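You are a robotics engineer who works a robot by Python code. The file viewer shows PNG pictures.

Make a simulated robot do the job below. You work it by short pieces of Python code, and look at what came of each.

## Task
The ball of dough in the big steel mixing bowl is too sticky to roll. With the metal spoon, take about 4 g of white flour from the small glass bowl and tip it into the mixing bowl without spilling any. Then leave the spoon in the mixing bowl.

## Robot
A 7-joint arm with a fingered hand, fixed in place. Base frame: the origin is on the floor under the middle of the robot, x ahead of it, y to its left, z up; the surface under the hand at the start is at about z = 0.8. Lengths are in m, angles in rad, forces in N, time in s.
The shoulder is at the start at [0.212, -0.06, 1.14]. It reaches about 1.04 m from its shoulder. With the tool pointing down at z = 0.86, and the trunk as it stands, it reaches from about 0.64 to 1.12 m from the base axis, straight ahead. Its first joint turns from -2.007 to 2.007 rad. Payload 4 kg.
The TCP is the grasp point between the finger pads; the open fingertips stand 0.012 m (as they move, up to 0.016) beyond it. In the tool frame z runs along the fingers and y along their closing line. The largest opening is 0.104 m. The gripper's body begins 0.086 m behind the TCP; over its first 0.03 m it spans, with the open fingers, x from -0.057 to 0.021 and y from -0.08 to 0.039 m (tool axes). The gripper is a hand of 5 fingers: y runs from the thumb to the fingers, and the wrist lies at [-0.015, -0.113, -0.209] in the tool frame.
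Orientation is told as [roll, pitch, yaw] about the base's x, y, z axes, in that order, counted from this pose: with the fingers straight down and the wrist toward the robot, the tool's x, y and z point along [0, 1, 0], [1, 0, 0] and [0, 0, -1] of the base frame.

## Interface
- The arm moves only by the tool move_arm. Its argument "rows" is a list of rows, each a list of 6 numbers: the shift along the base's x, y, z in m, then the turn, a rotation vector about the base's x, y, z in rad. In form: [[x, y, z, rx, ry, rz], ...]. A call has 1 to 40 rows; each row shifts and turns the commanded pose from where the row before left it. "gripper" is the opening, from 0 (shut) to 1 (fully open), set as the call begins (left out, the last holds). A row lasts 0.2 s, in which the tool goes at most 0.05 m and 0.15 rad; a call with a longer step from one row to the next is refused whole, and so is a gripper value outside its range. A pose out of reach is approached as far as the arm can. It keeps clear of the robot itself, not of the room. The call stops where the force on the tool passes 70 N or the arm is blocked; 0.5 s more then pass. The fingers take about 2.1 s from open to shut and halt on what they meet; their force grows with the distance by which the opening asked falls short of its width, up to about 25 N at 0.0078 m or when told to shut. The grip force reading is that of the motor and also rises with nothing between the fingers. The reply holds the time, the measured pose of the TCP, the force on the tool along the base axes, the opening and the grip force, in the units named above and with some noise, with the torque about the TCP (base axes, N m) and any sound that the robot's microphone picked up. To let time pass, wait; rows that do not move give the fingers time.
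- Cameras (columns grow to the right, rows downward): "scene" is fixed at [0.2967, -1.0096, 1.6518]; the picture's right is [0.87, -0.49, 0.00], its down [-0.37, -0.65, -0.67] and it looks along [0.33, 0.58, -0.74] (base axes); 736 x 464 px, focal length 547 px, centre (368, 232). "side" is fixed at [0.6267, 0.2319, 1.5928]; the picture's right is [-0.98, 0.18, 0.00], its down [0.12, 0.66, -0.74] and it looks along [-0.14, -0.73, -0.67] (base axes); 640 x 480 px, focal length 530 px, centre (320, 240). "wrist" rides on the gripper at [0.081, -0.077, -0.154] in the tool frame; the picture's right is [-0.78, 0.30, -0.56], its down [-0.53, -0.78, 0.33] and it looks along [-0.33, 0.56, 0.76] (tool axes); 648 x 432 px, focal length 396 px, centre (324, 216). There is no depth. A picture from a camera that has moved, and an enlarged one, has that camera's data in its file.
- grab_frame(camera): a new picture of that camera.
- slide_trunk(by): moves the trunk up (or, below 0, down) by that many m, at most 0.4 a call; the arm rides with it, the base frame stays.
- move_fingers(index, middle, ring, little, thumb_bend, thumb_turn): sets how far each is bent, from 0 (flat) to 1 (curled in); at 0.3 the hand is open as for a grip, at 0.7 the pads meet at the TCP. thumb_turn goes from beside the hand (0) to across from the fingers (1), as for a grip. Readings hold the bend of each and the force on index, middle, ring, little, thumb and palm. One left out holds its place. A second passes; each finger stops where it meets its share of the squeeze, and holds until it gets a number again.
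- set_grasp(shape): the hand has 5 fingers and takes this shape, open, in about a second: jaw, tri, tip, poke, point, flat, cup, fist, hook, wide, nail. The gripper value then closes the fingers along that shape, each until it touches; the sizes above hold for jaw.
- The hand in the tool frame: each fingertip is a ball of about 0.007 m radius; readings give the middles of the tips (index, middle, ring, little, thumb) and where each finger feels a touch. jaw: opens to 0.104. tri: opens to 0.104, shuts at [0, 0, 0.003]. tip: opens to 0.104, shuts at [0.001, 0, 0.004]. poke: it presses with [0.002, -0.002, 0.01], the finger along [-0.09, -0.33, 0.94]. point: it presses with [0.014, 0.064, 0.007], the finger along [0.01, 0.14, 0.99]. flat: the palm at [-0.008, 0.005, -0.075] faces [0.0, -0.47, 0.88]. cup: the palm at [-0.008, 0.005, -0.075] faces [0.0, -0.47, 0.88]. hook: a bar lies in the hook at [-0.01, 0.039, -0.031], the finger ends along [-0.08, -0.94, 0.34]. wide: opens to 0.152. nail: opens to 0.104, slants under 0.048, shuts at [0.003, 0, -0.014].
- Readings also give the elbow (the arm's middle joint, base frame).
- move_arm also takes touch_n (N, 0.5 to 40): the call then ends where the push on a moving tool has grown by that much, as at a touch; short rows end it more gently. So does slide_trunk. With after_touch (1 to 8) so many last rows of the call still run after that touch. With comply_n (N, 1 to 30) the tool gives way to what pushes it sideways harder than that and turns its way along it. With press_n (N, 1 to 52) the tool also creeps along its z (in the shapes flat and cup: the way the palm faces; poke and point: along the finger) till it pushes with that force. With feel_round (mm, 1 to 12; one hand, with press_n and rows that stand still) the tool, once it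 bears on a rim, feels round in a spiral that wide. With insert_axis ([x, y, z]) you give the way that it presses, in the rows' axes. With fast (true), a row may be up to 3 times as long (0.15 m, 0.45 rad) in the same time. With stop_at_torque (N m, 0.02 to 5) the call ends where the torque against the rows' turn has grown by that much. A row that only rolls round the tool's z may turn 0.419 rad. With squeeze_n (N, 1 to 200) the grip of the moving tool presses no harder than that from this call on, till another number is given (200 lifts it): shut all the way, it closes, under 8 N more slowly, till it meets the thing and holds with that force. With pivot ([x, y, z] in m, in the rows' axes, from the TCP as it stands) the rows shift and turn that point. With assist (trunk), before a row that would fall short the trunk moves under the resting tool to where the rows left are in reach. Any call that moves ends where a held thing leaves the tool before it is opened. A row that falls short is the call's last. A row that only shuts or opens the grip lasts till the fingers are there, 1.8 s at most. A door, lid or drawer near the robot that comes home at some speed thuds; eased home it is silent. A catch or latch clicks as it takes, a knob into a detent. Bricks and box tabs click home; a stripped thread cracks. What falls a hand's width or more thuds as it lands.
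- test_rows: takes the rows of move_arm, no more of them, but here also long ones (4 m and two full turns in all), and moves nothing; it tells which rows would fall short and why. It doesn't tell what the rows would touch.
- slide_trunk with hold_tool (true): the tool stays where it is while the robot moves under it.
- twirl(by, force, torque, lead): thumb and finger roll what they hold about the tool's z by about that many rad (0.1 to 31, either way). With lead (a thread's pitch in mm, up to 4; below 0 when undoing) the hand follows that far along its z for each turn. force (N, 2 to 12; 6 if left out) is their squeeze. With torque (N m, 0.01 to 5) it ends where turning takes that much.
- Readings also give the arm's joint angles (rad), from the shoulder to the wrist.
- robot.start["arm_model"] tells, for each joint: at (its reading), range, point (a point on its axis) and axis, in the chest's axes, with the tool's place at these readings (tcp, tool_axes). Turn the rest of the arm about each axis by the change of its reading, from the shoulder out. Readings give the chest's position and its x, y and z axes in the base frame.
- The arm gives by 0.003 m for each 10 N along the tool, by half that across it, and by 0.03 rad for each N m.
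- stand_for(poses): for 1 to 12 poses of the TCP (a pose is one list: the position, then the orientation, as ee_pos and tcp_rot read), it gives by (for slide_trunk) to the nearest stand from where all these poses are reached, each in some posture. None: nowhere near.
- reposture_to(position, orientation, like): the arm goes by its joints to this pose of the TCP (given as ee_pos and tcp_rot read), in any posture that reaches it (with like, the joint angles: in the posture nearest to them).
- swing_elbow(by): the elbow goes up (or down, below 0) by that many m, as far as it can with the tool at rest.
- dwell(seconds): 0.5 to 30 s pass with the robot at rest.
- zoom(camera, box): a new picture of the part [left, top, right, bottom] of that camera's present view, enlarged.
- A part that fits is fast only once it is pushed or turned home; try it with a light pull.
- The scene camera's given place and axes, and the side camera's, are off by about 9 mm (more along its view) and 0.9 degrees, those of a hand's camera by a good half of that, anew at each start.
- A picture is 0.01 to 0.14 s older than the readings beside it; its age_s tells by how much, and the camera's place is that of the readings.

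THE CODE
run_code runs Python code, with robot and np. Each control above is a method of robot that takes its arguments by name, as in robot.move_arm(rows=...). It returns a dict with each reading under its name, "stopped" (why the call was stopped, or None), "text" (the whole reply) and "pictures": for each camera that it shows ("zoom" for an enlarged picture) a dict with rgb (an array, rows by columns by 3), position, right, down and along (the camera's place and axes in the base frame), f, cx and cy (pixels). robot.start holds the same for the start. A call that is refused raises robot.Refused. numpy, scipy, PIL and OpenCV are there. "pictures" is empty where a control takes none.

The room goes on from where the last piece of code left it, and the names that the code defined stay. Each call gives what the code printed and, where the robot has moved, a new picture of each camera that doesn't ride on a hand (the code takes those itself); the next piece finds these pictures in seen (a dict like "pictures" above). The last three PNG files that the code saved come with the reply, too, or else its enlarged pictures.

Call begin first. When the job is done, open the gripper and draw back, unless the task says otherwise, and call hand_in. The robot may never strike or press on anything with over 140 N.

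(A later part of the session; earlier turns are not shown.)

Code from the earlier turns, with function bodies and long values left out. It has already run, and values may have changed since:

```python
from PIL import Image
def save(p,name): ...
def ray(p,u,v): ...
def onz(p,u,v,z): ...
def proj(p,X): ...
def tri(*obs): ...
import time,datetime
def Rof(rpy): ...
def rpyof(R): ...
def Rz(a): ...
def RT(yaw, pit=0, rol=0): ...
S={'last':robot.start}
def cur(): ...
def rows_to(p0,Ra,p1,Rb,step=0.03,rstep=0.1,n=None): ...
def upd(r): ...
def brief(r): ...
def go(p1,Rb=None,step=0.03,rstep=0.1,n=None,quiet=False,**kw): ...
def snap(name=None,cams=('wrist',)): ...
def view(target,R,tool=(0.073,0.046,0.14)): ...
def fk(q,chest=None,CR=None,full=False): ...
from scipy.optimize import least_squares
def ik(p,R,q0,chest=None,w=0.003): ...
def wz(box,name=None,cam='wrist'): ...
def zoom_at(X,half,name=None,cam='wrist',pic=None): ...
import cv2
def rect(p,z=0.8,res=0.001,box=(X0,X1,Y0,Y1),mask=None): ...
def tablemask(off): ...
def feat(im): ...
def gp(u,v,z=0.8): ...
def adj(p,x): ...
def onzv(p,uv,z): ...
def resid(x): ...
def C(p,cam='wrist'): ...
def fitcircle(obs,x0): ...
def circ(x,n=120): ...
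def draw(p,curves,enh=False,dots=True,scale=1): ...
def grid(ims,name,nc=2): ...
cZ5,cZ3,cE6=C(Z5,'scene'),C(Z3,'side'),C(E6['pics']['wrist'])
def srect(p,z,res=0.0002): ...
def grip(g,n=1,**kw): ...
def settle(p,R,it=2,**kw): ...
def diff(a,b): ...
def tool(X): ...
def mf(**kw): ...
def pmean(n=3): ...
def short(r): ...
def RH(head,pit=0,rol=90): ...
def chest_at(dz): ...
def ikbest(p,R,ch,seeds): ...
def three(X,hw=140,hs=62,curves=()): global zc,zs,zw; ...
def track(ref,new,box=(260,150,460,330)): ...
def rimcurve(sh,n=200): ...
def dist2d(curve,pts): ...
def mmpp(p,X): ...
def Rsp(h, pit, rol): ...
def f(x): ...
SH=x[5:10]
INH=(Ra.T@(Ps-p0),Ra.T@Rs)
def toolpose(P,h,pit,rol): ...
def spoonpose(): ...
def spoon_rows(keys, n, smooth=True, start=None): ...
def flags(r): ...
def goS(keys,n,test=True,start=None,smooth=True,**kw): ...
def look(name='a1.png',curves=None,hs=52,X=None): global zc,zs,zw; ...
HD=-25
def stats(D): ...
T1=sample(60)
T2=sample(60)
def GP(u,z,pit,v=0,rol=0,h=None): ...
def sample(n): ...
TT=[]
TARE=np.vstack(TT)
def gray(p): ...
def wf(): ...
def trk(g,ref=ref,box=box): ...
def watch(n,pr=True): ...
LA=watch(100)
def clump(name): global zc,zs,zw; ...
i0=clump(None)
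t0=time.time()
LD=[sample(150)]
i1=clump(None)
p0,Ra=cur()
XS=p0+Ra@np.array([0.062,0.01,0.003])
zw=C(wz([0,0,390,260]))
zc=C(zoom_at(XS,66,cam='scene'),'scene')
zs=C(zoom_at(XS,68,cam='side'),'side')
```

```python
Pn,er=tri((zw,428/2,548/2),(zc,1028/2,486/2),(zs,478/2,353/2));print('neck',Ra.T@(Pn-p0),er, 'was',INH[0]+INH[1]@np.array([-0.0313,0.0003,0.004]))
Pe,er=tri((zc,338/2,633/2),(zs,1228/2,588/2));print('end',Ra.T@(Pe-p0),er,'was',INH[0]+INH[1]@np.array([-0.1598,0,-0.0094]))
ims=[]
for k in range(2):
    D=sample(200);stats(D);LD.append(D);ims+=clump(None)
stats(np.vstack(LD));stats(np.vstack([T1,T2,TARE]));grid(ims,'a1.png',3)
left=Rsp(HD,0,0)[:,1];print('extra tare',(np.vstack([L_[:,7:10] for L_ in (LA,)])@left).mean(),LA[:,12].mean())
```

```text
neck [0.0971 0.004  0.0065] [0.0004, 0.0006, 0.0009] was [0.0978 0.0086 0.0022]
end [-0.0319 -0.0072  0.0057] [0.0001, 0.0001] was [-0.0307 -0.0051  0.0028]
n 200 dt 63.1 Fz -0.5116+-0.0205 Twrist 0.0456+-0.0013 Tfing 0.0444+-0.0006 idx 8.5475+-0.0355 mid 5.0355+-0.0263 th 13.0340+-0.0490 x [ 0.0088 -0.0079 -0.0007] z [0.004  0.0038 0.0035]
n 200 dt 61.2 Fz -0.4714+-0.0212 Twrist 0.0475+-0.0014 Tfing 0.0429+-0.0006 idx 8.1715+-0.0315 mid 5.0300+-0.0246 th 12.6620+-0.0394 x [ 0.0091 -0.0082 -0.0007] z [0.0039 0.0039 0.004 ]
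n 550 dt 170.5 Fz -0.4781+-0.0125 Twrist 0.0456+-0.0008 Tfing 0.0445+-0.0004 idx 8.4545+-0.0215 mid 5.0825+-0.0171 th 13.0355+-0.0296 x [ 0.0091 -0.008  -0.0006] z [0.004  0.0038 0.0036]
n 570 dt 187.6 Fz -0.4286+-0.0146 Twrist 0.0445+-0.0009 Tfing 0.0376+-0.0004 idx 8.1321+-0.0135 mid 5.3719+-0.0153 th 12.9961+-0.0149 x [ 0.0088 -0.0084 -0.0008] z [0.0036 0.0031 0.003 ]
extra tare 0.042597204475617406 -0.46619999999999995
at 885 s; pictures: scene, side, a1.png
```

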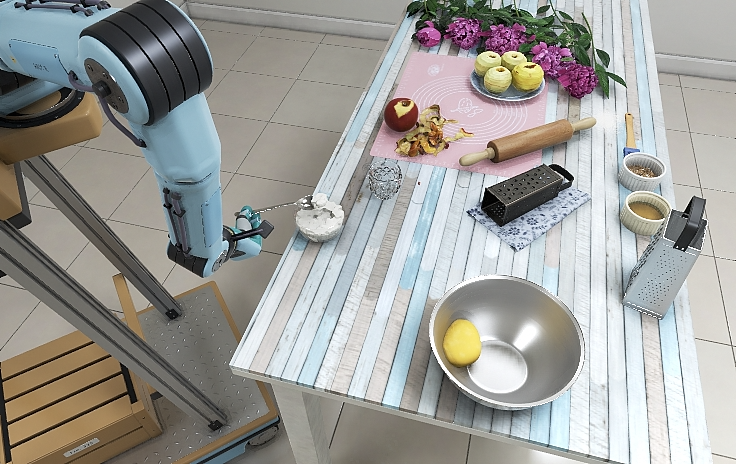

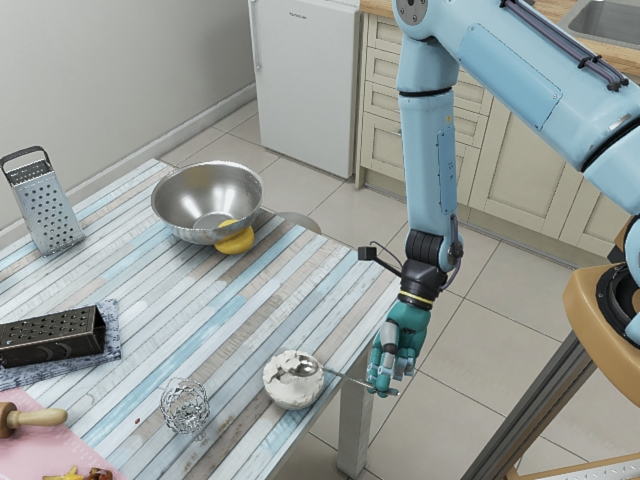

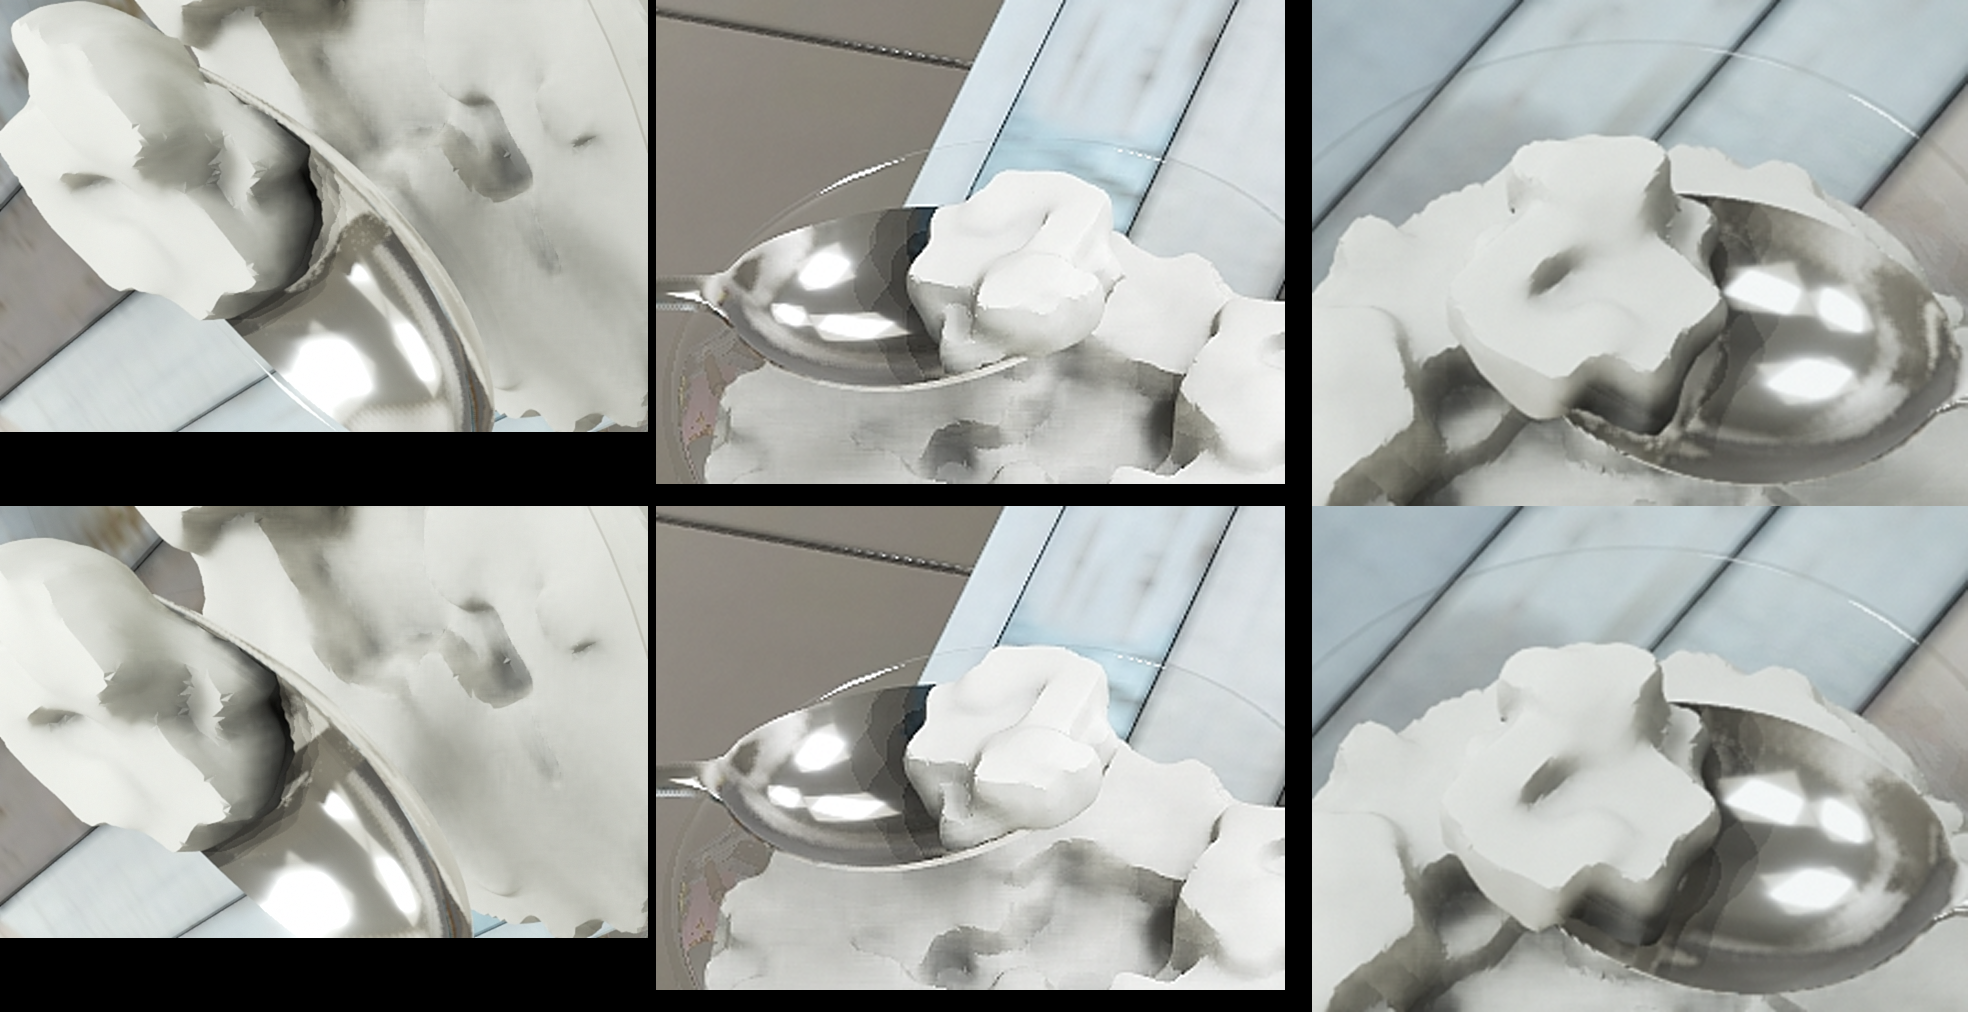

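```python
def pinch():
    p0,Ra=cur();z=C(zoom_at(p0,54,cam='side'),'side');u,v=proj(z,p0).astype(int)
    return cv2.resize(np.asarray(z['rgb']).astype(np.uint8)[v-80:v+80,u-110:u+110],None,fx=2,fy=2,interpolation=cv2.INTER_CUBIC)
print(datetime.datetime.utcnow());pi_=[pinch()]
for k in range(3):
    D=sample(250);stats(D);LD.append(D);pi_.append(pinch())
    if len(D)<250: break
stats(np.vstack(LD));grid(pi_,'a2.png',4);clump('a1.png');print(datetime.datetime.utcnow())
```

```text
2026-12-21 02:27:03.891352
n 250 dt 76.9 Fz -0.5006+-0.0188 Twrist 0.0455+-0.0013 Tfing 0.0416+-0.0006 idx 8.8448+-0.0171 mid 5.1508+-0.0180 th 13.5076+-0.0191 x [ 0.0091 -0.0081 -0.0002] z [0.004  0.0039 0.0038]
n 250 dt 77.4 Fz -0.4926+-0.0173 Twrist 0.0445+-0.0013 Tfing 0.0393+-0.0005 idx 8.1236+-0.0346 mid 5.3976+-0.0426 th 12.9316+-0.0284 x [ 0.0095 -0.0074 -0.0002] z [0.004  0.0039 0.0037]
n 250 dt 78.0 Fz -0.4787+-0.0207 Twrist 0.0447+-0.0013 Tfing 0.0422+-0.0006 idx 8.1952+-0.0410 mid 5.2408+-0.0384 th 12.8872+-0.0370 x [ 0.0095 -0.0075 -0.0002] z [0.004  0.0038 0.004 ]
n 1300 dt 403.7 Fz -0.4853+-0.0082 Twrist 0.0452+-0.0006 Tfing 0.0425+-0.0003 idx 8.4161+-0.0157 mid 5.1867+-0.0140 th 13.0778+-0.0169 x [ 0.0092 -0.0078 -0.0004] z [0.004  0.0038 0.0037]
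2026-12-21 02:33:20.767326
at 1118 s; pictures: scene, side, a2.png, a1.png
```

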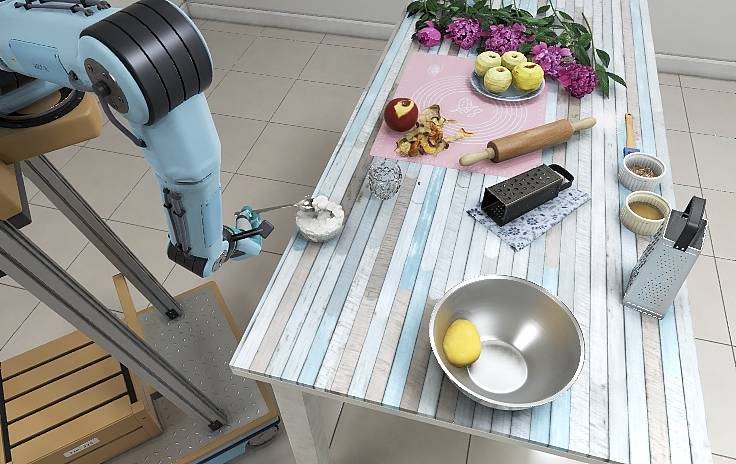

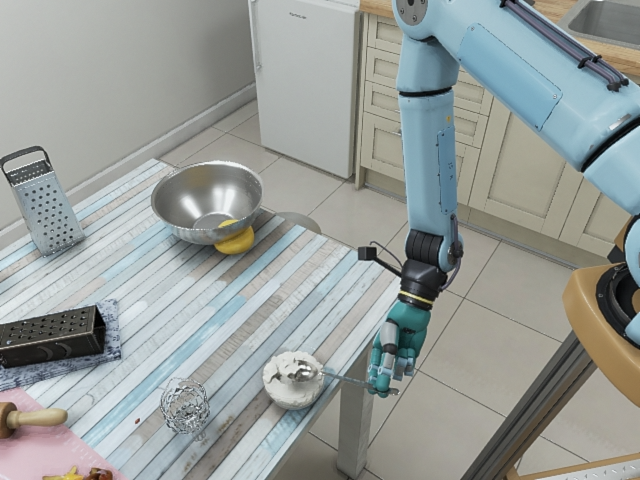

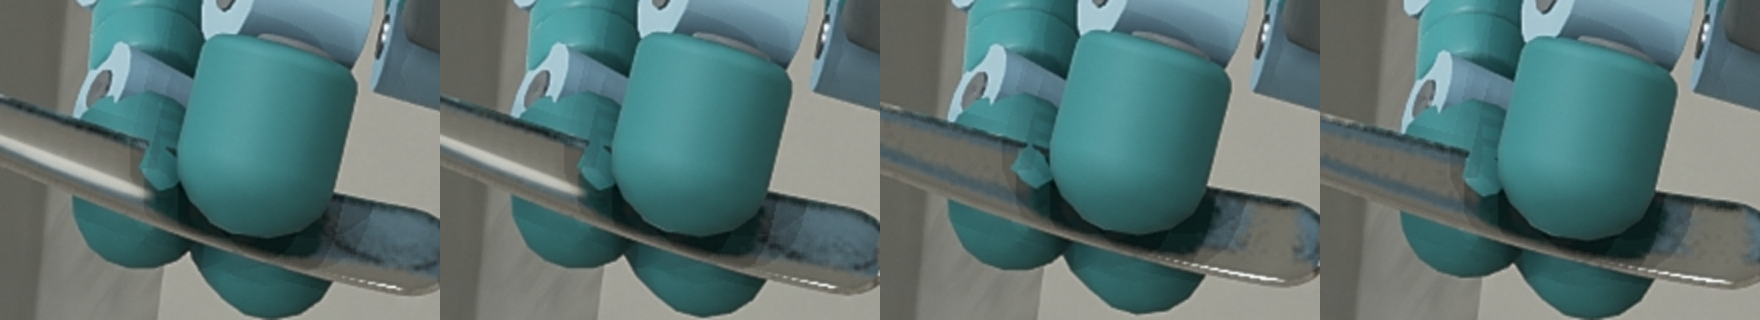

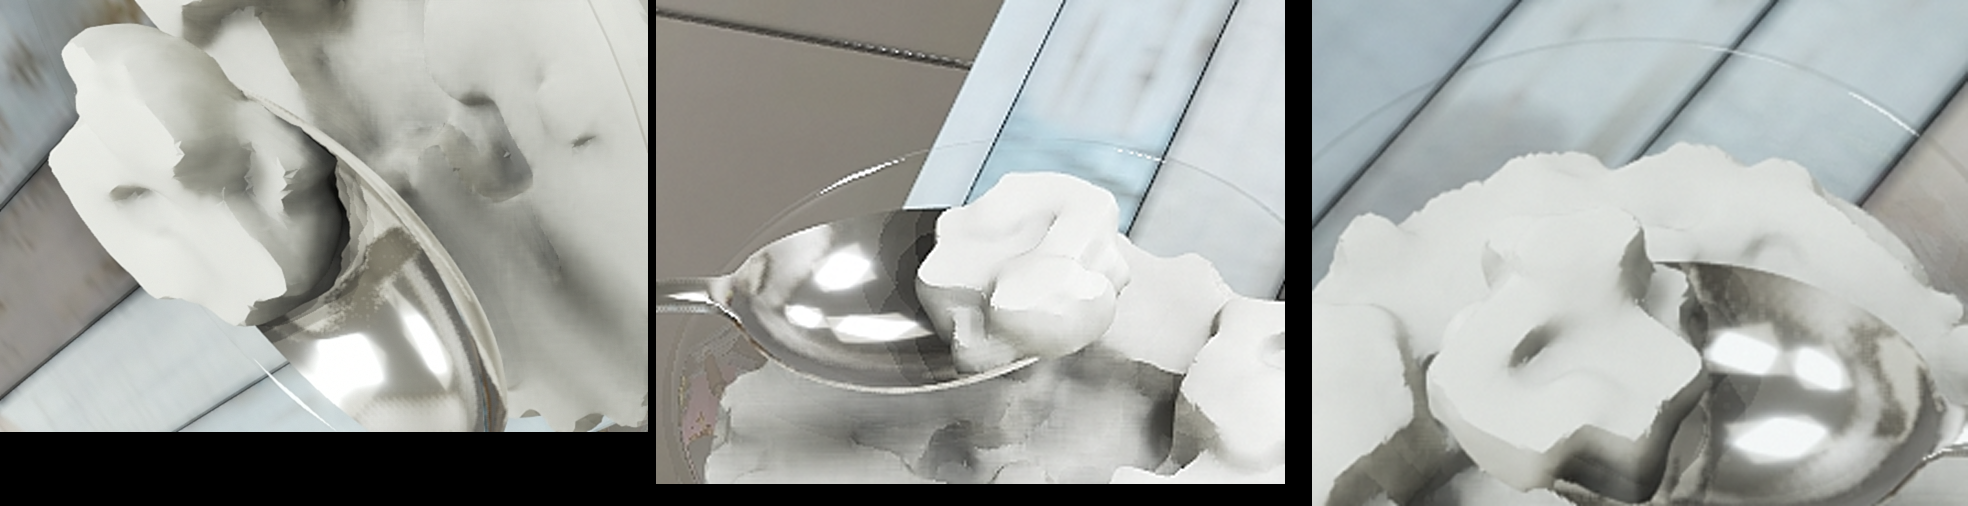

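```python
Rh=Rsp(HD,0,0)
for nm,D in [('T1T2',np.vstack([T1,T2]))]+[('tare',d) for d in TT]+[('load',d) for d in LD]+[('TARE',TARE),('LOAD',np.vstack(LD))]:
    n=len(D);print(nm,n,int(D[0,0]),'F',(D[:,1:4]@Rh).mean(0).round(3),'+-',round(0.31/np.sqrt(n),3),'T',((D[:,4:7]@Rh).mean(0)*1000).round(1),'+-',round(20/np.sqrt(n),1),'sd',D[:,4:7].std(0).round(4))
D=np.vstack(LD);x=D[:,5]-D[:,5].mean();print('autocorr',[round(float((x[:-k]*x[k:]).mean()/x.var()),3) for k in (1,2,3,5,10,30)])
P,e=spoonpose();X=P+Rsp(*e)@np.array([0.012,0,0.008])
zw=C(wz([0,0,165,110]));zc=C(zoom_at(X,61,cam='scene'),'scene');zs=C(zoom_at(X,53,cam='side'),'side')
zw2=C(wz([0,0,270,180]))
VH=[zw,zc,zs,zw2];XH=X.copy()
def cropv(p,X,h,sc):
    u,v=proj(p,X).astype(int);x0,y0=u-int(h*1.4),v-h
    q=dict(p);q['rgb']=cv2.resize(np.asarray(p['rgb']).astype(np.uint8)[y0:v+h,x0:u+int(h*1.4)],None,fx=sc,fy=sc,interpolation=cv2.INTER_CUBIC)
    q['f']=p['f']*sc;q['cx']=(p['cx']-x0)*sc;q['cy']=(p['cy']-y0)*sc;return q
def enh(p,lo=120):
    im=np.asarray(p['rgb']).astype(np.float32);b=cv2.GaussianBlur(im,(0,0),12);return np.clip((b-60)*1.15+(im-b)*2.5,0,255).astype(np.uint8)
vc=cropv(zc,X-0.012*Rh[:,0],110,4);vs=cropv(zs,X-0.012*Rh[:,0],115,4);vw=dict(zw2);vw['rgb']=cv2.resize(np.asarray(zw2['rgb']).astype(np.uint8),None,fx=2,fy=2,interpolation=cv2.INTER_CUBIC)
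for k in ('f','cx','cy'): vw[k]=zw2[k]*2
for v_,n in ((vw,'a1.png'),(vc,'a2.png'),(vs,'a3.png')): Image.fromarray(enh(v_)).save(n);print(mmpp(v_,X))
```

```text
T1T2 120 405 F [ 0.014 -0.021 -0.413] +- 0.028 T [ 1.4 45.5  1.2] +- 1.8 sd [0.0168 0.0206 0.0203]
tare 150 454 F [ 0.056 -0.058 -0.475] +- 0.025 T [-3.6 42.5  1.1] +- 1.6 sd [0.0211 0.0193 0.0185]
tare 150 500 F [-0.008  0.011 -0.415] +- 0.025 T [ 1.1 46.2 -0.2] +- 1.6 sd [0.0191 0.0197 0.0209]
tare 150 547 F [-0.024  0.019 -0.409] +- 0.025 T [ 0.8 43.9  0.4] +- 1.6 sd [0.0216 0.0213 0.0187]
load 150 714 F [ 0.023 -0.009 -0.443] +- 0.025 T [-0.2 43.1 -2.5] +- 1.6 sd [0.0191 0.0198 0.0178]
load 200 760 F [ 0.018 -0.01  -0.512] +- 0.022 T [ 2.9 45.6 -0.2] +- 1.4 sd [0.0199 0.0191 0.0196]
load 200 823 F [ 0.035 -0.031 -0.471] +- 0.022 T [ 0.5 47.5 -0.7] +- 1.4 sd [0.0217 0.02   0.0202]
load 250 885 F [ 0.005  0.028 -0.501] +- 0.02 T [ 2.3 45.5 -1.2] +- 1.3 sd [0.0198 0.0199 0.019 ]
load 250 962 F [-0.023 -0.    -0.493] +- 0.02 T [-0.8 44.5 -1.2] +- 1.3 sd [0.0202 0.0223 0.0208]
load 250 1039 F [ 0.019  0.    -0.479] +- 0.02 T [ 0.2 44.7 -1.7] +- 1.3 sd [0.0205 0.0198 0.0194]
TARE 450 454 F [ 0.008 -0.009 -0.433] +- 0.015 T [-0.6 44.2  0.4] +- 0.9 sd [0.0208 0.0202 0.0194]
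LOAD 1300 714 F [ 0.011 -0.002 -0.485] +- 0.009 T [ 0.8 45.2 -1.2] +- 0.6 sd [0.0203 0.0203 0.0196]
autocorr [-0.005, 0.006, 0.039, 0.028, 0.036, 0.011]
0.07750599366571614
0.08310543452073335
0.06569626146023314
at 1118 s; pictures: a1.png, a2.png, a3.png
```

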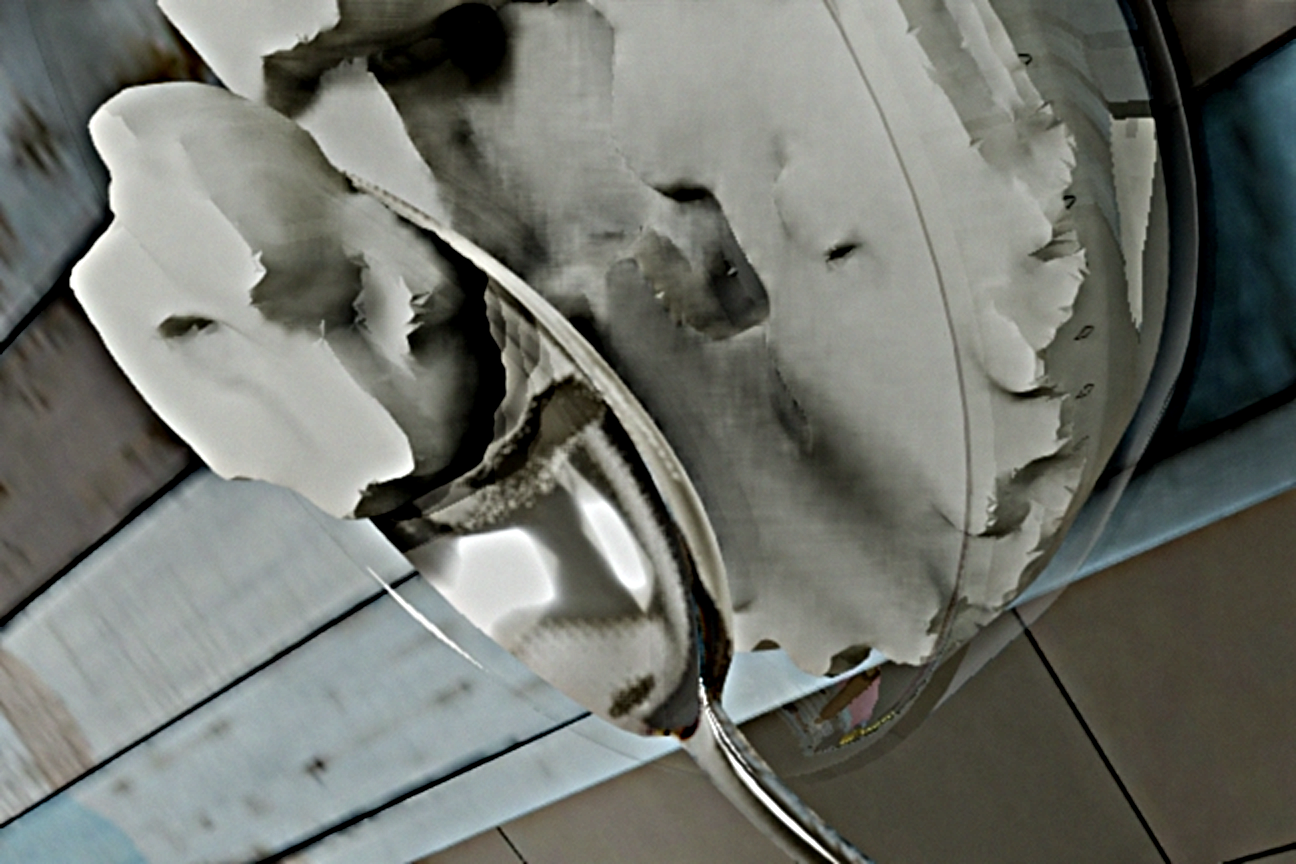

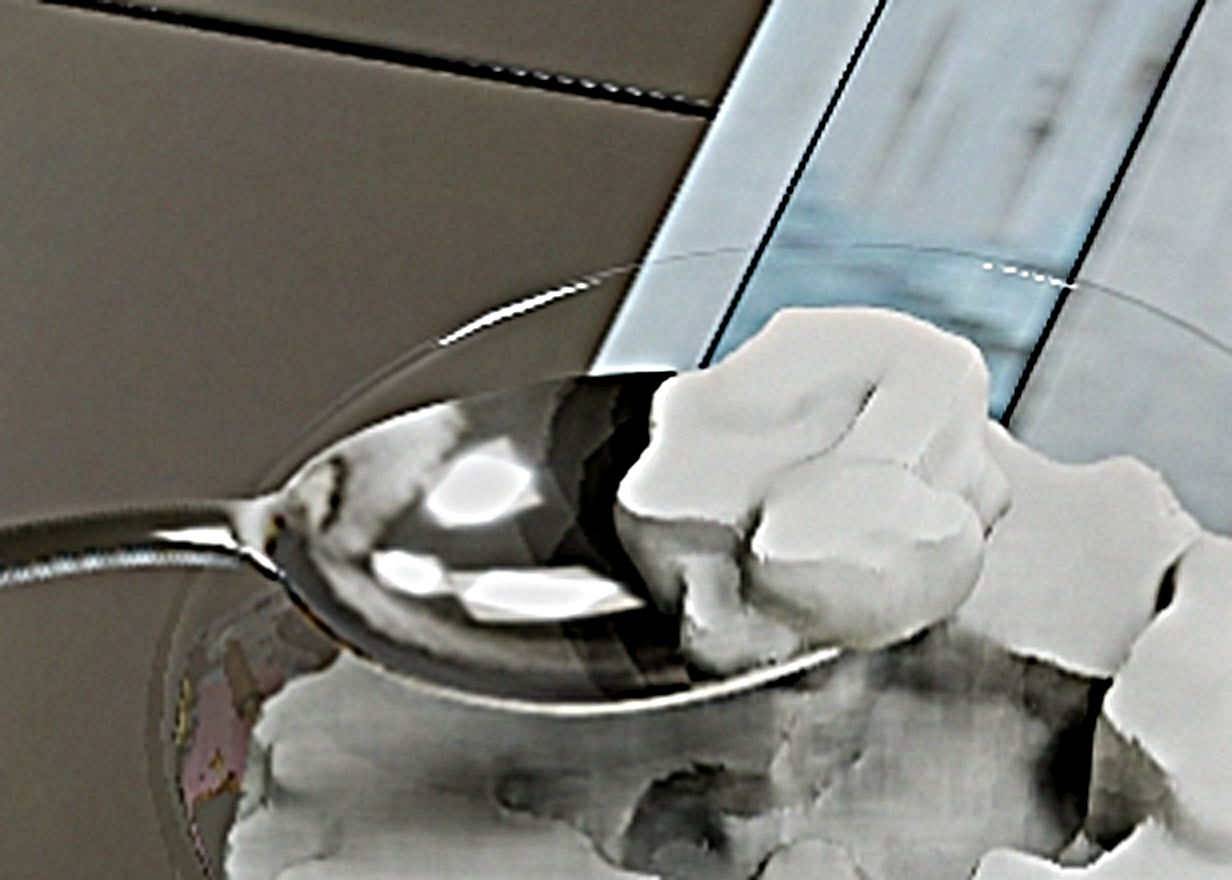

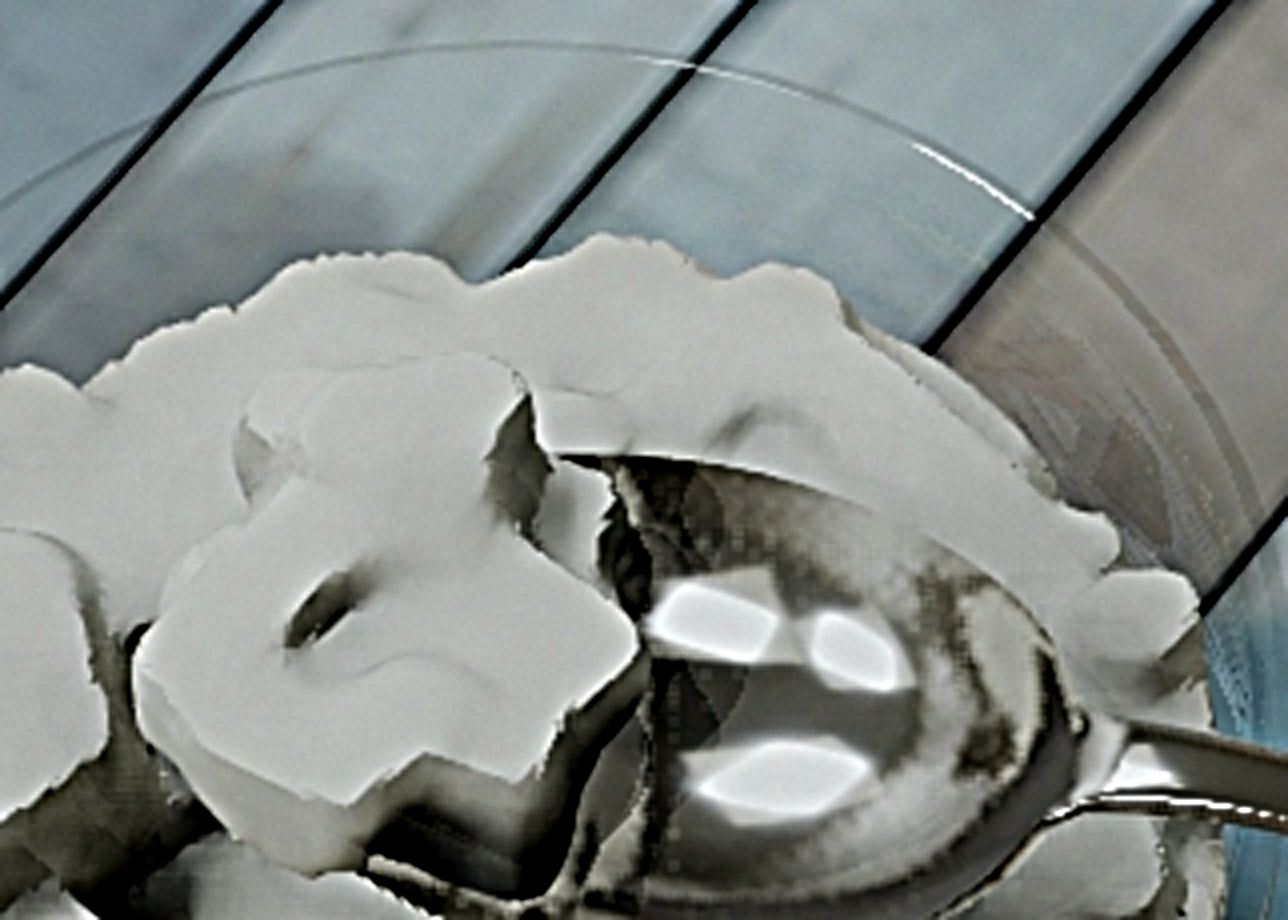

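```python
OW=[(90,125),(125,90),(185,82),(240,97),(300,125),(345,175),(400,215),(470,265),(490,300),(503,390),(490,450),(440,485),(400,505),(350,518),(290,488),(225,478),(150,405),(72,280),(112,215),(108,175)]
OC=[(780,312),(880,308),(965,340),(988,385),(988,450),(1010,490),(985,540),(975,595),(930,635),(850,650),(790,660),(740,674),(695,660),(680,625),(640,580),(618,500),(650,440),(655,390),(705,368)]
OS=[(250,395),(330,370),(450,352),(515,368),(535,420),(560,465),(605,475),(612,520),(640,620),(645,680),(600,740),(575,830),(545,895),(480,890),(370,860),(320,872),(235,835),(145,735),(133,660),(190,555),(245,510),(235,450)]
# spoon pose from rim points
ob=[(vw,np.array([(360,185),(470,255),(570,345),(650,460),(690,570),(698,650),(400,550),(500,645),(620,725)],float)),
    (vc,np.array([(330,440),(440,400),(600,374),(670,372),(330,625),(450,690),(580,708),(720,688),(830,652)],float)),
    (vs,np.array([(570,455),(700,460),(850,500),(980,580),(1050,660),(1040,830),(950,910),(380,875),(450,905)],float))]
Pn,er=tri((vw,700,735),(vc,250,530),(vs,1095,765));print('neck',Pn,er)
def f(x):
    R=Rsp(*x[3:6]);cv=x[:3]+rimcurve(SH)@R.T
    out=[dist2d(proj(p,cv)+x[6+2*i:8+2*i]/mmpp(p,x[:3]),pt)*mmpp(p,x[:3]) for i,(p,pt) in enumerate(ob)]
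    return np.r_[np.concatenate(out)/0.25,x[6:]/0.8,(x[:3]+R@np.array([-0.0313,0,0.004])-Pn)/0.0007]
P,e=spoonpose();s=least_squares(f,np.r_[P,e,np.zeros(6)],x_scale=np.r_[[.001]*3,[1]*9]);x=s.x;print(x,np.abs(s.fun).mean(),P,e)
Pq,Rq=x[:3],Rsp(*x[3:6]);VV=[]
for i,p in enumerate((vw,vc,vs)):
    q=dict(p);o=x[6+2*i:8+2*i]/mmpp(p,Pq);q['cx']+=o[0];q['cy']+=o[1];VV.append(q)
loc=lambda X:(Rq.T@(np.array(X)-Pq)*1000).round(1)
TOP=[]
for nm,pts3 in (('dimple',[(188,325),(868,395),(320,605)]),('rear',[(410,470),(622,495),(636,645)]),('rearleft',[(358,500),(657,400),(520,780)]),('left',[(225,475),(780,315),(345,803)]),('front',[(75,275),(972,350),(140,660)]),('right rear',[(258,258),(757,550),(522,385)]),('right front',[(100,120),(965,505),(248,410)])):
    X,er=tri(*[(p,*uv) for p,uv in zip(VV,pts3)]);print(nm,loc(X),er);TOP.append(loc(X))
g=np.mgrid[-15:45:0.5,-25:25:0.5,-14:24:0.5].astype(np.float32);Gl=np.stack(g,-1);Gw=Pq+(Gl.reshape(-1,3)/1000)@Rq.T
occ=np.ones(len(Gw),bool)
for p,O in zip(VV,(OW,OC,OS)):
    m=np.zeros(np.asarray(p['rgb']).shape[:2],np.uint8);cv2.fillPoly(m,[np.array(O,np.int32)],1)
    if p is VV[0]: cv2.fillPoly(m,[np.array([(345,175),(400,160),(520,240),(490,300)],np.int32)],1)
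    uv=proj(p,Gw).astype(int);ok=(uv[:,0]>=0)&(uv[:,0]<m.shape[1])&(uv[:,1]>=0)&(uv[:,1]<m.shape[0]);uv[~ok]=0;occ&=ok&(m[uv[:,1],uv[:,0]]>0)
occ=occ.reshape(g[0].shape);print('hull ml',occ.sum()*0.125/1000)
rr=(g[0]/29.3)**2+(g[1]/(19.5*(1-0.09*g[0]/29.3)))**2
inner=np.where(rr<1,-10.8*(1-rr)**0.85,0)+2.4*(g[0]/29.3)**2
TOP=np.array(TOP);co=np.linalg.lstsq(np.c_[TOP[1:,:2],np.ones(6)],TOP[1:,2],rcond=None)[0];print(co)
oc2=occ&(g[2]>inner)&(g[2]<co[0]*g[0]+co[1]*g[1]+co[2]+1.0)
from scipy.ndimage import distance_transform_edt as edt
dt=edt(oc2)*0.5-0.25
print('bounded ml',[(k,round((dt>k).sum()*0.125/1000,1)) for k in (0,0.5,1,1.5,2)],'centroid',Gl[oc2].mean(0),'spoon level capacity',((g[2]>inner)&(g[2]<0)&(rr<1)).sum()*0.125/1000)
```

```text
neck [ 0.5465 -0.2313  0.8714] [0.0003, 0.0002, 0.0002]
[  0.5752  -0.2445   0.8671 -26.2501   0.3248   1.0129  -0.6381  -0.7016   0.0114  -0.0562   0.073    0.214 ] 0.8300177116813219 [ 0.5733 -0.2508  0.8759] [-24.9846  -3.1319   0.0367]
dimple [19.9  4.9  9.1] [0.0011, 0.0012, 0.0005]
rear [-0.5 -0.5  5.8] [0.0005, 0.0003, 0.0003]
rearleft [ 3.2 10.8  5. ] [0.0003, 0.0009, 0.0008]
left [13.3 17.6  8.1] [0.0002, 0.0003, 0.0004]
front [29.8 11.1  8.7] [0.0004, 0.0005, 0.0002]
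right rear [ 11.7 -14.2  11.8] [0.0002, 0.0003, 0.0001]
right front [28.9 -8.6  9.8] [0.0005, 0.0005, 0.0003]
hull ml 18.984125
code60:30: RuntimeWarning: invalid value encountered in power
  inner=np.where(rr<1,-10.8*(1-rr)**0.85,0)+2.4*(g[0]/29.3)**2
[ 0.1088 -0.1141  6.9418]
bounded ml [(0, np.float64(11.6)), (0.5, np.float64(9.8)), (1, np.float64(8.4)), (1.5, np.float64(7.3)), (2, np.float64(6.1))] centroid [14.4405  0.2674  2.2947] spoon level capacity 8.188125
at 1118 s; pictures: none, as the robot has not moved
```

```python
MC=np.array([0.7003,-0.6943])
def MP(u,z,pit,h,v=0,rol=0):
    a=np.radians(h);return [MC[0]+u*np.cos(a)-v*np.sin(a),MC[1]+u*np.sin(a)+v*np.cos(a),z,h,pit,rol]
# hand as spheres in the tool frame
HS=[(0.009,0.006,0.004,0.008),(-0.009,0.006,0.004,0.008),(0,-0.007,0.003,0.009),(0.009,0.0135,-0.007,0.009),(-0.009,0.0135,-0.007,0.009),(0.0115,0.022,-0.032,0.010),(-0.009,0.024,-0.034,0.010),
(0.014,0.025,-0.055,0.011),(0.014,0.025,-0.075,0.013),(-0.008,0.028,-0.075,0.013),(-0.028,0.026,-0.072,0.013),(-0.046,0.02,-0.068,0.013),(-0.028,0.012,-0.03,0.011),(-0.044,0.012,-0.035,0.011),(-0.027,-0.01,-0.038,0.010),(-0.041,-0.008,-0.044,0.010),
(0,-0.017,-0.014,0.011),(0,-0.033,-0.04,0.013),(0,-0.045,-0.065,0.018),(0,-0.055,-0.095,0.025),(0,0.005,-0.1,0.024),(-0.035,0.005,-0.1,0.024),(-0.015,-0.03,-0.115,0.04),(-0.015,-0.07,-0.155,0.045),(-0.015,-0.113,-0.209,0.06),(0.083,-0.085,-0.165,0.028),(0.04,-0.08,-0.165,0.012)]
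HS=np.array(HS)
BW=np.array([[0,0.8015],[0.05,0.8015],[0.066,0.809],[0.082,0.824],[0.096,0.845],[0.107,0.87],[0.113,0.893],[0.121,0.899]])
def bowl_clear(P,rad):
    q=np.c_[np.linalg.norm(P[:,:2]-MC,axis=1),P[:,2]];return np.abs(dist2d(BW,q))-rad
def spoonpts():
    xs=np.arange(-0.16,-0.03,0.01);zs_=np.interp(xs,[-0.16,-0.14,-0.11,-0.07,-0.05,-0.04,-0.03],[-0.0095,-0.0095,-0.006,0.001,0.004,0.0047,0.003])
    return np.vstack([np.c_[xs,0*xs,zs_],rimcurve(SH,16),[[0,0,-0.012],[-0.015,0,-0.0095],[0.015,0,-0.008]]])
SPT=spoonpts()
def check(path,q=None):
    q=np.array(S['last']['joint angles']) if q is None else q
    for k in path:
        p,R=toolpose(k[:3],*k[3:]);q,e=ik(p,R,q);Hc=p+HS[:,:3]@R.T;c=bowl_clear(Hc,HS[:,3]);sp=np.array(k[:3])+SPT@Rsp(*k[3:]).T
        print(np.round(k,3),'q',q.round(2),'err',round(e,3),'hand-bowl',c.min().round(3),int(c.argmin()),'hand z',(Hc[:,2]-HS[:,3]).min().round(3),'spoon-bowl',bowl_clear(sp,0).min().round(3))
for HM_ in (-60,-80):
    print(HM_)
    carry=[GP(-0.013,0.905,-4),[0.60,-0.36,0.935,-35,-4,0],[0.65,-0.53,0.962,(HM_-35)/2,-4,0],MP(-0.015,0.965,-4,HM_)]
    tip=[MP(-0.012,0.925,15,HM_),MP(-0.008,0.885,35,HM_),MP(-0.005,0.865,55,HM_),MP(-0.005,0.862,75,HM_),MP(-0.005,0.865,88,HM_)]
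    check(carry+tip)
```

```text
-60
[  0.572  -0.25    0.905 -25.     -4.      0.   ] q [ 1.02  1.15 -0.11  2.32  1.45  0.87 -0.82] err 0.0 hand-bowl 0.295 25 hand z 0.85 spoon-bowl 0.319
[  0.6    -0.36    0.935 -35.     -4.      0.   ] q [ 1.02  1.06 -0.17  2.19  1.41  0.98 -0.54] err 0.0 hand-bowl 0.243 25 hand z 0.88 spoon-bowl 0.207
[  0.65   -0.53    0.962 -47.5    -4.      0.   ] q [ 1.04  1.04 -0.18  1.88  1.37  1.03 -0.12] err 0.0 hand-bowl 0.134 8 hand z 0.907 spoon-bowl 0.067
[  0.693  -0.681   0.965 -60.     -4.      0.   ] q [ 1.07  1.14 -0.16  1.51  1.38  1.01  0.24] err 0.0 hand-bowl 0.026 5 hand z 0.91 spoon-bowl 0.052
[  0.694  -0.684   0.925 -60.     15.      0.   ] q [ 1.08  1.19 -0.15  1.32  1.09  1.16  0.74] err 0.0 hand-bowl 0.025 5 hand z 0.918 spoon-bowl 0.049
[  0.696  -0.687   0.885 -60.     35.      0.   ] q [1.17 1.34 0.04 0.95 0.74 1.41 1.28] err 0.0 hand-bowl 0.02 7 hand z 0.918 spoon-bowl 0.048
[  0.698  -0.69    0.865 -60.     55.      0.   ] q [1.16 1.69 0.2  0.2  0.63 1.9  1.84] err 0.044 hand-bowl 0.031 8 hand z 0.93 spoon-bowl 0.041
[  0.698  -0.69    0.862 -60.     75.      0.   ] q [1.19 1.69 0.47 0.2  0.5  2.01 2.19] err 0.227 hand-bowl 0.051 25 hand z 0.926 spoon-bowl 0.033
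[  0.698  -0.69    0.865 -60.     88.      0.   ] q [1.26 1.74 1.12 0.24 0.   2.01 2.5 ] err 0.343 hand-bowl 0.047 25 hand z 0.907 spoon-bowl 0.034
-80
[  0.572  -0.25    0.905 -25.     -4.      0.   ] q [ 1.02  1.15 -0.11  2.32  1.45  0.87 -0.82] err 0.0 hand-bowl 0.295 25 hand z 0.85 spoon-bowl 0.319
[  0.6    -0.36    0.935 -35.     -4.      0.   ] q [ 1.02  1.06 -0.17  2.19  1.41  0.98 -0.54] err 0.0 hand-bowl 0.243 25 hand z 0.88 spoon-bowl 0.207
[  0.65   -0.53    0.962 -57.5    -4.      0.   ] q [ 1.03  1.01 -0.13  2.    1.6   0.95 -0.19] err 0.0 hand-bowl 0.145 7 hand z 0.907 spoon-bowl 0.067
[  0.698  -0.68    0.965 -80.     -4.      0.   ] q [ 1.01  1.06 -0.04  1.74  1.85  0.74  0.08] err 0.0 hand-bowl 0.026 5 hand z 0.91 spoon-bowl 0.052
[  0.698  -0.682   0.925 -80.     15.      0.   ] q [ 0.99  1.1  -0.12  1.58  1.46  0.89  0.7 ] err 0.0 hand-bowl 0.025 5 hand z 0.918 spoon-bowl 0.049
[  0.699  -0.686   0.885 -80.     35.      0.   ] q [ 1.05  1.2  -0.09  1.31  1.16  1.13  1.23] err 0.0 hand-bowl 0.02 7 hand z 0.918 spoon-bowl 0.048
[  0.699  -0.689   0.865 -80.     55.      0.   ] q [1.18 1.38 0.11 0.91 0.88 1.41 1.74] err 0.0 hand-bowl 0.031 8 hand z 0.93 spoon-bowl 0.041
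[  0.699  -0.689   0.862 -80.     75.      0.   ] q [1.18 1.71 0.23 0.2  0.88 1.83 2.31] err 0.052 hand-bowl 0.051 25 hand z 0.926 spoon-bowl 0.033
[  0.699  -0.689   0.865 -80.     88.      0.   ] q [1.2  1.72 0.24 0.2  0.99 1.88 2.51] err 0.16 hand-bowl 0.047 25 hand z 0.907 spoon-bowl 0.034
at 1118 s; pictures: none, as the robot has not moved
```

```python
for HM_ in (-105,-120):
    print(HM_)
    carry=[GP(-0.013,0.905,-4),[0.60,-0.36,0.935,-40,-4,0],[0.65,-0.53,0.962,(HM_-40)/2,-4,0],MP(-0.015,0.965,-4,HM_)]
    tip=[MP(-0.012,0.925,15,HM_),MP(-0.008,0.885,35,HM_),MP(-0.005,0.865,55,HM_),MP(-0.005,0.862,75,HM_),MP(-0.005,0.865,88,HM_)]
    check(carry+tip)
for HM_ in (-60,-85):
    print('roll',HM_)
    check([MP(-0.015,0.965,-4,HM_),MP(-0.012,0.925,15,HM_),MP(-0.008,0.895,28,HM_,rol=-15),MP(-0.008,0.885,28,HM_,rol=-45),MP(-0.008,0.88,25,HM_,rol=-75),MP(-0.008,0.88,20,HM_,rol=-105)],np.array([1.04,1.04,-0.18,1.88,1.37,1.03,-0.12]))
# dough outline
for z in (0.82,):
    print(tri((cZ5,230,242),(cE6,149,272)))
```

```text
-105
[  0.572  -0.25    0.905 -25.     -4.      0.   ] q [ 1.02  1.15 -0.11  2.32  1.45  0.87 -0.82] err 0.0 hand-bowl 0.295 25 hand z 0.85 spoon-bowl 0.319
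[  0.6    -0.36    0.935 -40.     -4.      0.   ] q [ 1.02  1.05 -0.15  2.25  1.53  0.96 -0.6 ] err 0.0 hand-bowl 0.255 25 hand z 0.88 spoon-bowl 0.206
[  0.65   -0.53    0.962 -72.5    -4.      0.   ] q [ 0.96  0.98 -0.09  2.15  2.03  0.91 -0.32] err 0.0 hand-bowl 0.157 7 hand z 0.907 spoon-bowl 0.066
[   0.704   -0.68     0.965 -105.      -4.       0.   ] q [ 0.45  1.13 -0.5   1.79  2.52  0.78  0.34] err 0.0 hand-bowl 0.026 5 hand z 0.91 spoon-bowl 0.052
[   0.703   -0.683    0.925 -105.      15.       0.   ] q [ 0.77  1.06 -0.18  1.71  2.09  0.69  0.64] err 0.0 hand-bowl 0.025 5 hand z 0.918 spoon-bowl 0.049
[   0.702   -0.687    0.885 -105.      35.       0.   ] q [ 0.96  1.11 -0.04  1.55  1.64  0.79  1.16] err 0.0 hand-bowl 0.02 7 hand z 0.918 spoon-bowl 0.048
[   0.702   -0.689    0.865 -105.      55.       0.   ] q [1.07 1.21 0.   1.32 1.39 1.05 1.61] err 0.0 hand-bowl 0.031 8 hand z 0.93 spoon-bowl 0.041
[   0.702   -0.689    0.862 -105.      75.       0.   ] q [1.2  1.35 0.12 1.02 1.24 1.3  2.01] err 0.0 hand-bowl 0.051 25 hand z 0.926 spoon-bowl 0.033
[   0.702   -0.689    0.865 -105.      88.       0.   ] q [1.27 1.5  0.26 0.75 1.15 1.44 2.31] err 0.0 hand-bowl 0.047 25 hand z 0.907 spoon-bowl 0.034
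-120
[  0.572  -0.25    0.905 -25.     -4.      0.   ] q [ 1.02  1.15 -0.11  2.32  1.45  0.87 -0.82] err 0.0 hand-bowl 0.295 25 hand z 0.85 spoon-bowl 0.319
[  0.6    -0.36    0.935 -40.     -4.      0.   ] q [ 1.02  1.05 -0.15  2.25  1.53  0.96 -0.6 ] err 0.0 hand-bowl 0.255 25 hand z 0.88 spoon-bowl 0.206
[  0.65   -0.53    0.962 -80.     -4.      0.   ] q [ 0.84  0.98 -0.13  2.2   2.25  0.95 -0.32] err 0.0 hand-bowl 0.16 5 hand z 0.907 spoon-bowl 0.066
[   0.708   -0.681    0.965 -120.      -4.       0.   ] q [ 0.05  1.41 -0.97  1.69  2.61  0.71  1.04] err 0.0 hand-bowl 0.026 5 hand z 0.91 spoon-bowl 0.052
[   0.706   -0.684    0.925 -120.      15.       0.   ] q [ 0.34  1.2  -0.64  1.67  2.39  0.76  1.04] err 0.0 hand-bowl 0.025 5 hand z 0.918 spoon-bowl 0.049
[   0.704   -0.687    0.885 -120.      35.       0.   ] q [ 0.82  1.1  -0.11  1.58  2.03  0.69  1.11] err 0.0 hand-bowl 0.02 7 hand z 0.918 spoon-bowl 0.048
[   0.703   -0.69     0.865 -120.      55.       0.   ] q [1.05 1.16 0.07 1.45 1.69 0.83 1.5 ] err 0.0 hand-bowl 0.031 8 hand z 0.93 spoon-bowl 0.041
[   0.703   -0.69     0.862 -120.      75.       0.   ] q [1.18 1.25 0.13 1.28 1.53 1.08 1.85] err 0.0 hand-bowl 0.051 25 hand z 0.926 spoon-bowl 0.033
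[   0.703   -0.69     0.865 -120.      88.       0.   ] q [1.26 1.34 0.2  1.13 1.47 1.21 2.07] err 0.0 hand-bowl 0.047 25 hand z 0.907 spoon-bowl 0.034
roll -60
[  0.693  -0.681   0.965 -60.     -4.      0.   ] q [ 1.06  1.14 -0.16  1.51  1.38  1.01  0.24] err 0.0 hand-bowl 0.026 5 hand z 0.91 spoon-bowl 0.052
[  0.694  -0.684   0.925 -60.     15.      0.   ] q [ 1.08  1.19 -0.15  1.32  1.09  1.16  0.74] err 0.0 hand-bowl 0.025 5 hand z 0.918 spoon-bowl 0.049
[  0.696  -0.687   0.895 -60.     28.    -15.   ] q [ 1.05  1.25 -0.12  1.03  0.68  1.31  1.19] err 0.0 hand-bowl 0.028 5 hand z 0.927 spoon-bowl 0.045
[  0.696  -0.687   0.885 -60.     28.    -45.   ] q [ 0.86  1.28 -0.23  0.87  0.3   1.38  1.38] err 0.0 hand-bowl 0.026 0 hand z 0.925 spoon-bowl 0.037
[  0.696  -0.687   0.88  -60.     25.    -75.   ] q [ 0.61  1.35 -0.49  0.82  0.08  1.4   1.45] err 0.0 hand-bowl 0.02 0 hand z 0.919 spoon-bowl 0.029
[   0.696   -0.687    0.88   -60.      20.    -105.   ] q [ 0.36  1.52 -0.84  0.82 -0.02  1.4   1.52] err 0.0 hand-bowl 0.016 0 hand z 0.915 spoon-bowl 0.022
roll -85
[  0.699  -0.679   0.965 -85.     -4.      0.   ] q [ 0.96  1.05 -0.06  1.77  2.01  0.72  0.05] err 0.0 hand-bowl 0.026 5 hand z 0.91 spoon-bowl 0.052
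[  0.699  -0.682   0.925 -85.     15.      0.   ] q [ 0.98  1.08 -0.09  1.63  1.56  0.82  0.68] err 0.0 hand-bowl 0.025 5 hand z 0.918 spoon-bowl 0.049
[  0.7    -0.686   0.895 -85.     28.    -15.   ] q [ 0.89  1.13 -0.23  1.35  1.08  1.03  1.3 ] err 0.0 hand-bowl 0.028 5 hand z 0.927 spoon-bowl 0.045
[  0.7    -0.686   0.885 -85.     28.    -45.   ] q [ 0.76  1.24 -0.36  0.98  0.58  1.3   1.71] err 0.0 hand-bowl 0.026 0 hand z 0.925 spoon-bowl 0.037
[  0.7    -0.686   0.88  -85.     25.    -75.   ] q [ 0.73  1.56 -0.42  0.28  0.21  1.83  1.91] err 0.0 hand-bowl 0.02 0 hand z 0.919 spoon-bowl 0.029
[   0.7     -0.686    0.88   -85.      20.    -105.   ] q [ 0.59  1.67 -0.63  0.2  -0.03  1.99  1.84] err 0.121 hand-bowl 0.016 0 hand z 0.915 spoon-bowl 0.022
(array([ 0.6649, -0.6389,  0.8236]), [0.0009, 0.0009])
at 1118 s; pictures: none, as the robot has not moved
```

```python
BEF=np.asarray(wz([0,0,270,180])['rgb'])
goS([GP(-0.013,0.905,-5)],12)
goS([[0.60,-0.36,0.937,-35,-5,0],[0.652,-0.53,0.964,-50,-5,0],MP(-0.018,0.968,-5,-65)],40)
upd(robot.dwell(seconds=0.5))
AFT=wz([0,0,270,180]);P,e=spoonpose()
zc=zoom_at(P,70,cam='scene');zs=zoom_at(P,70,cam='side')
grid([BEF,np.asarray(AFT['rgb']),np.asarray(zc['rgb']),np.asarray(zs['rgb'])],'a1.png')
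```

```text
t 1120.6 spoon [ 0.571  -0.2486  0.9058] [-25.   -4.9  -0.1] F [7.9, 5.0, 0.0, 0.1, 12.5, 0.0] q [1.215, 1.148, 0.063, 2.316, 1.372, 0.684, -0.805] chest 1.2437 []
t 1129.0 spoon [ 0.6931 -0.6793  0.9673] [-65.1  -4.9   0.1] F [8.0, 5.0, 0.1, 0.0, 12.3, 0.1] q [1.161, 1.103, 0.016, 1.6, 1.4, 0.827, 0.192] chest 1.2425 []
at 1130 s; pictures: scene, side, a1.png
```

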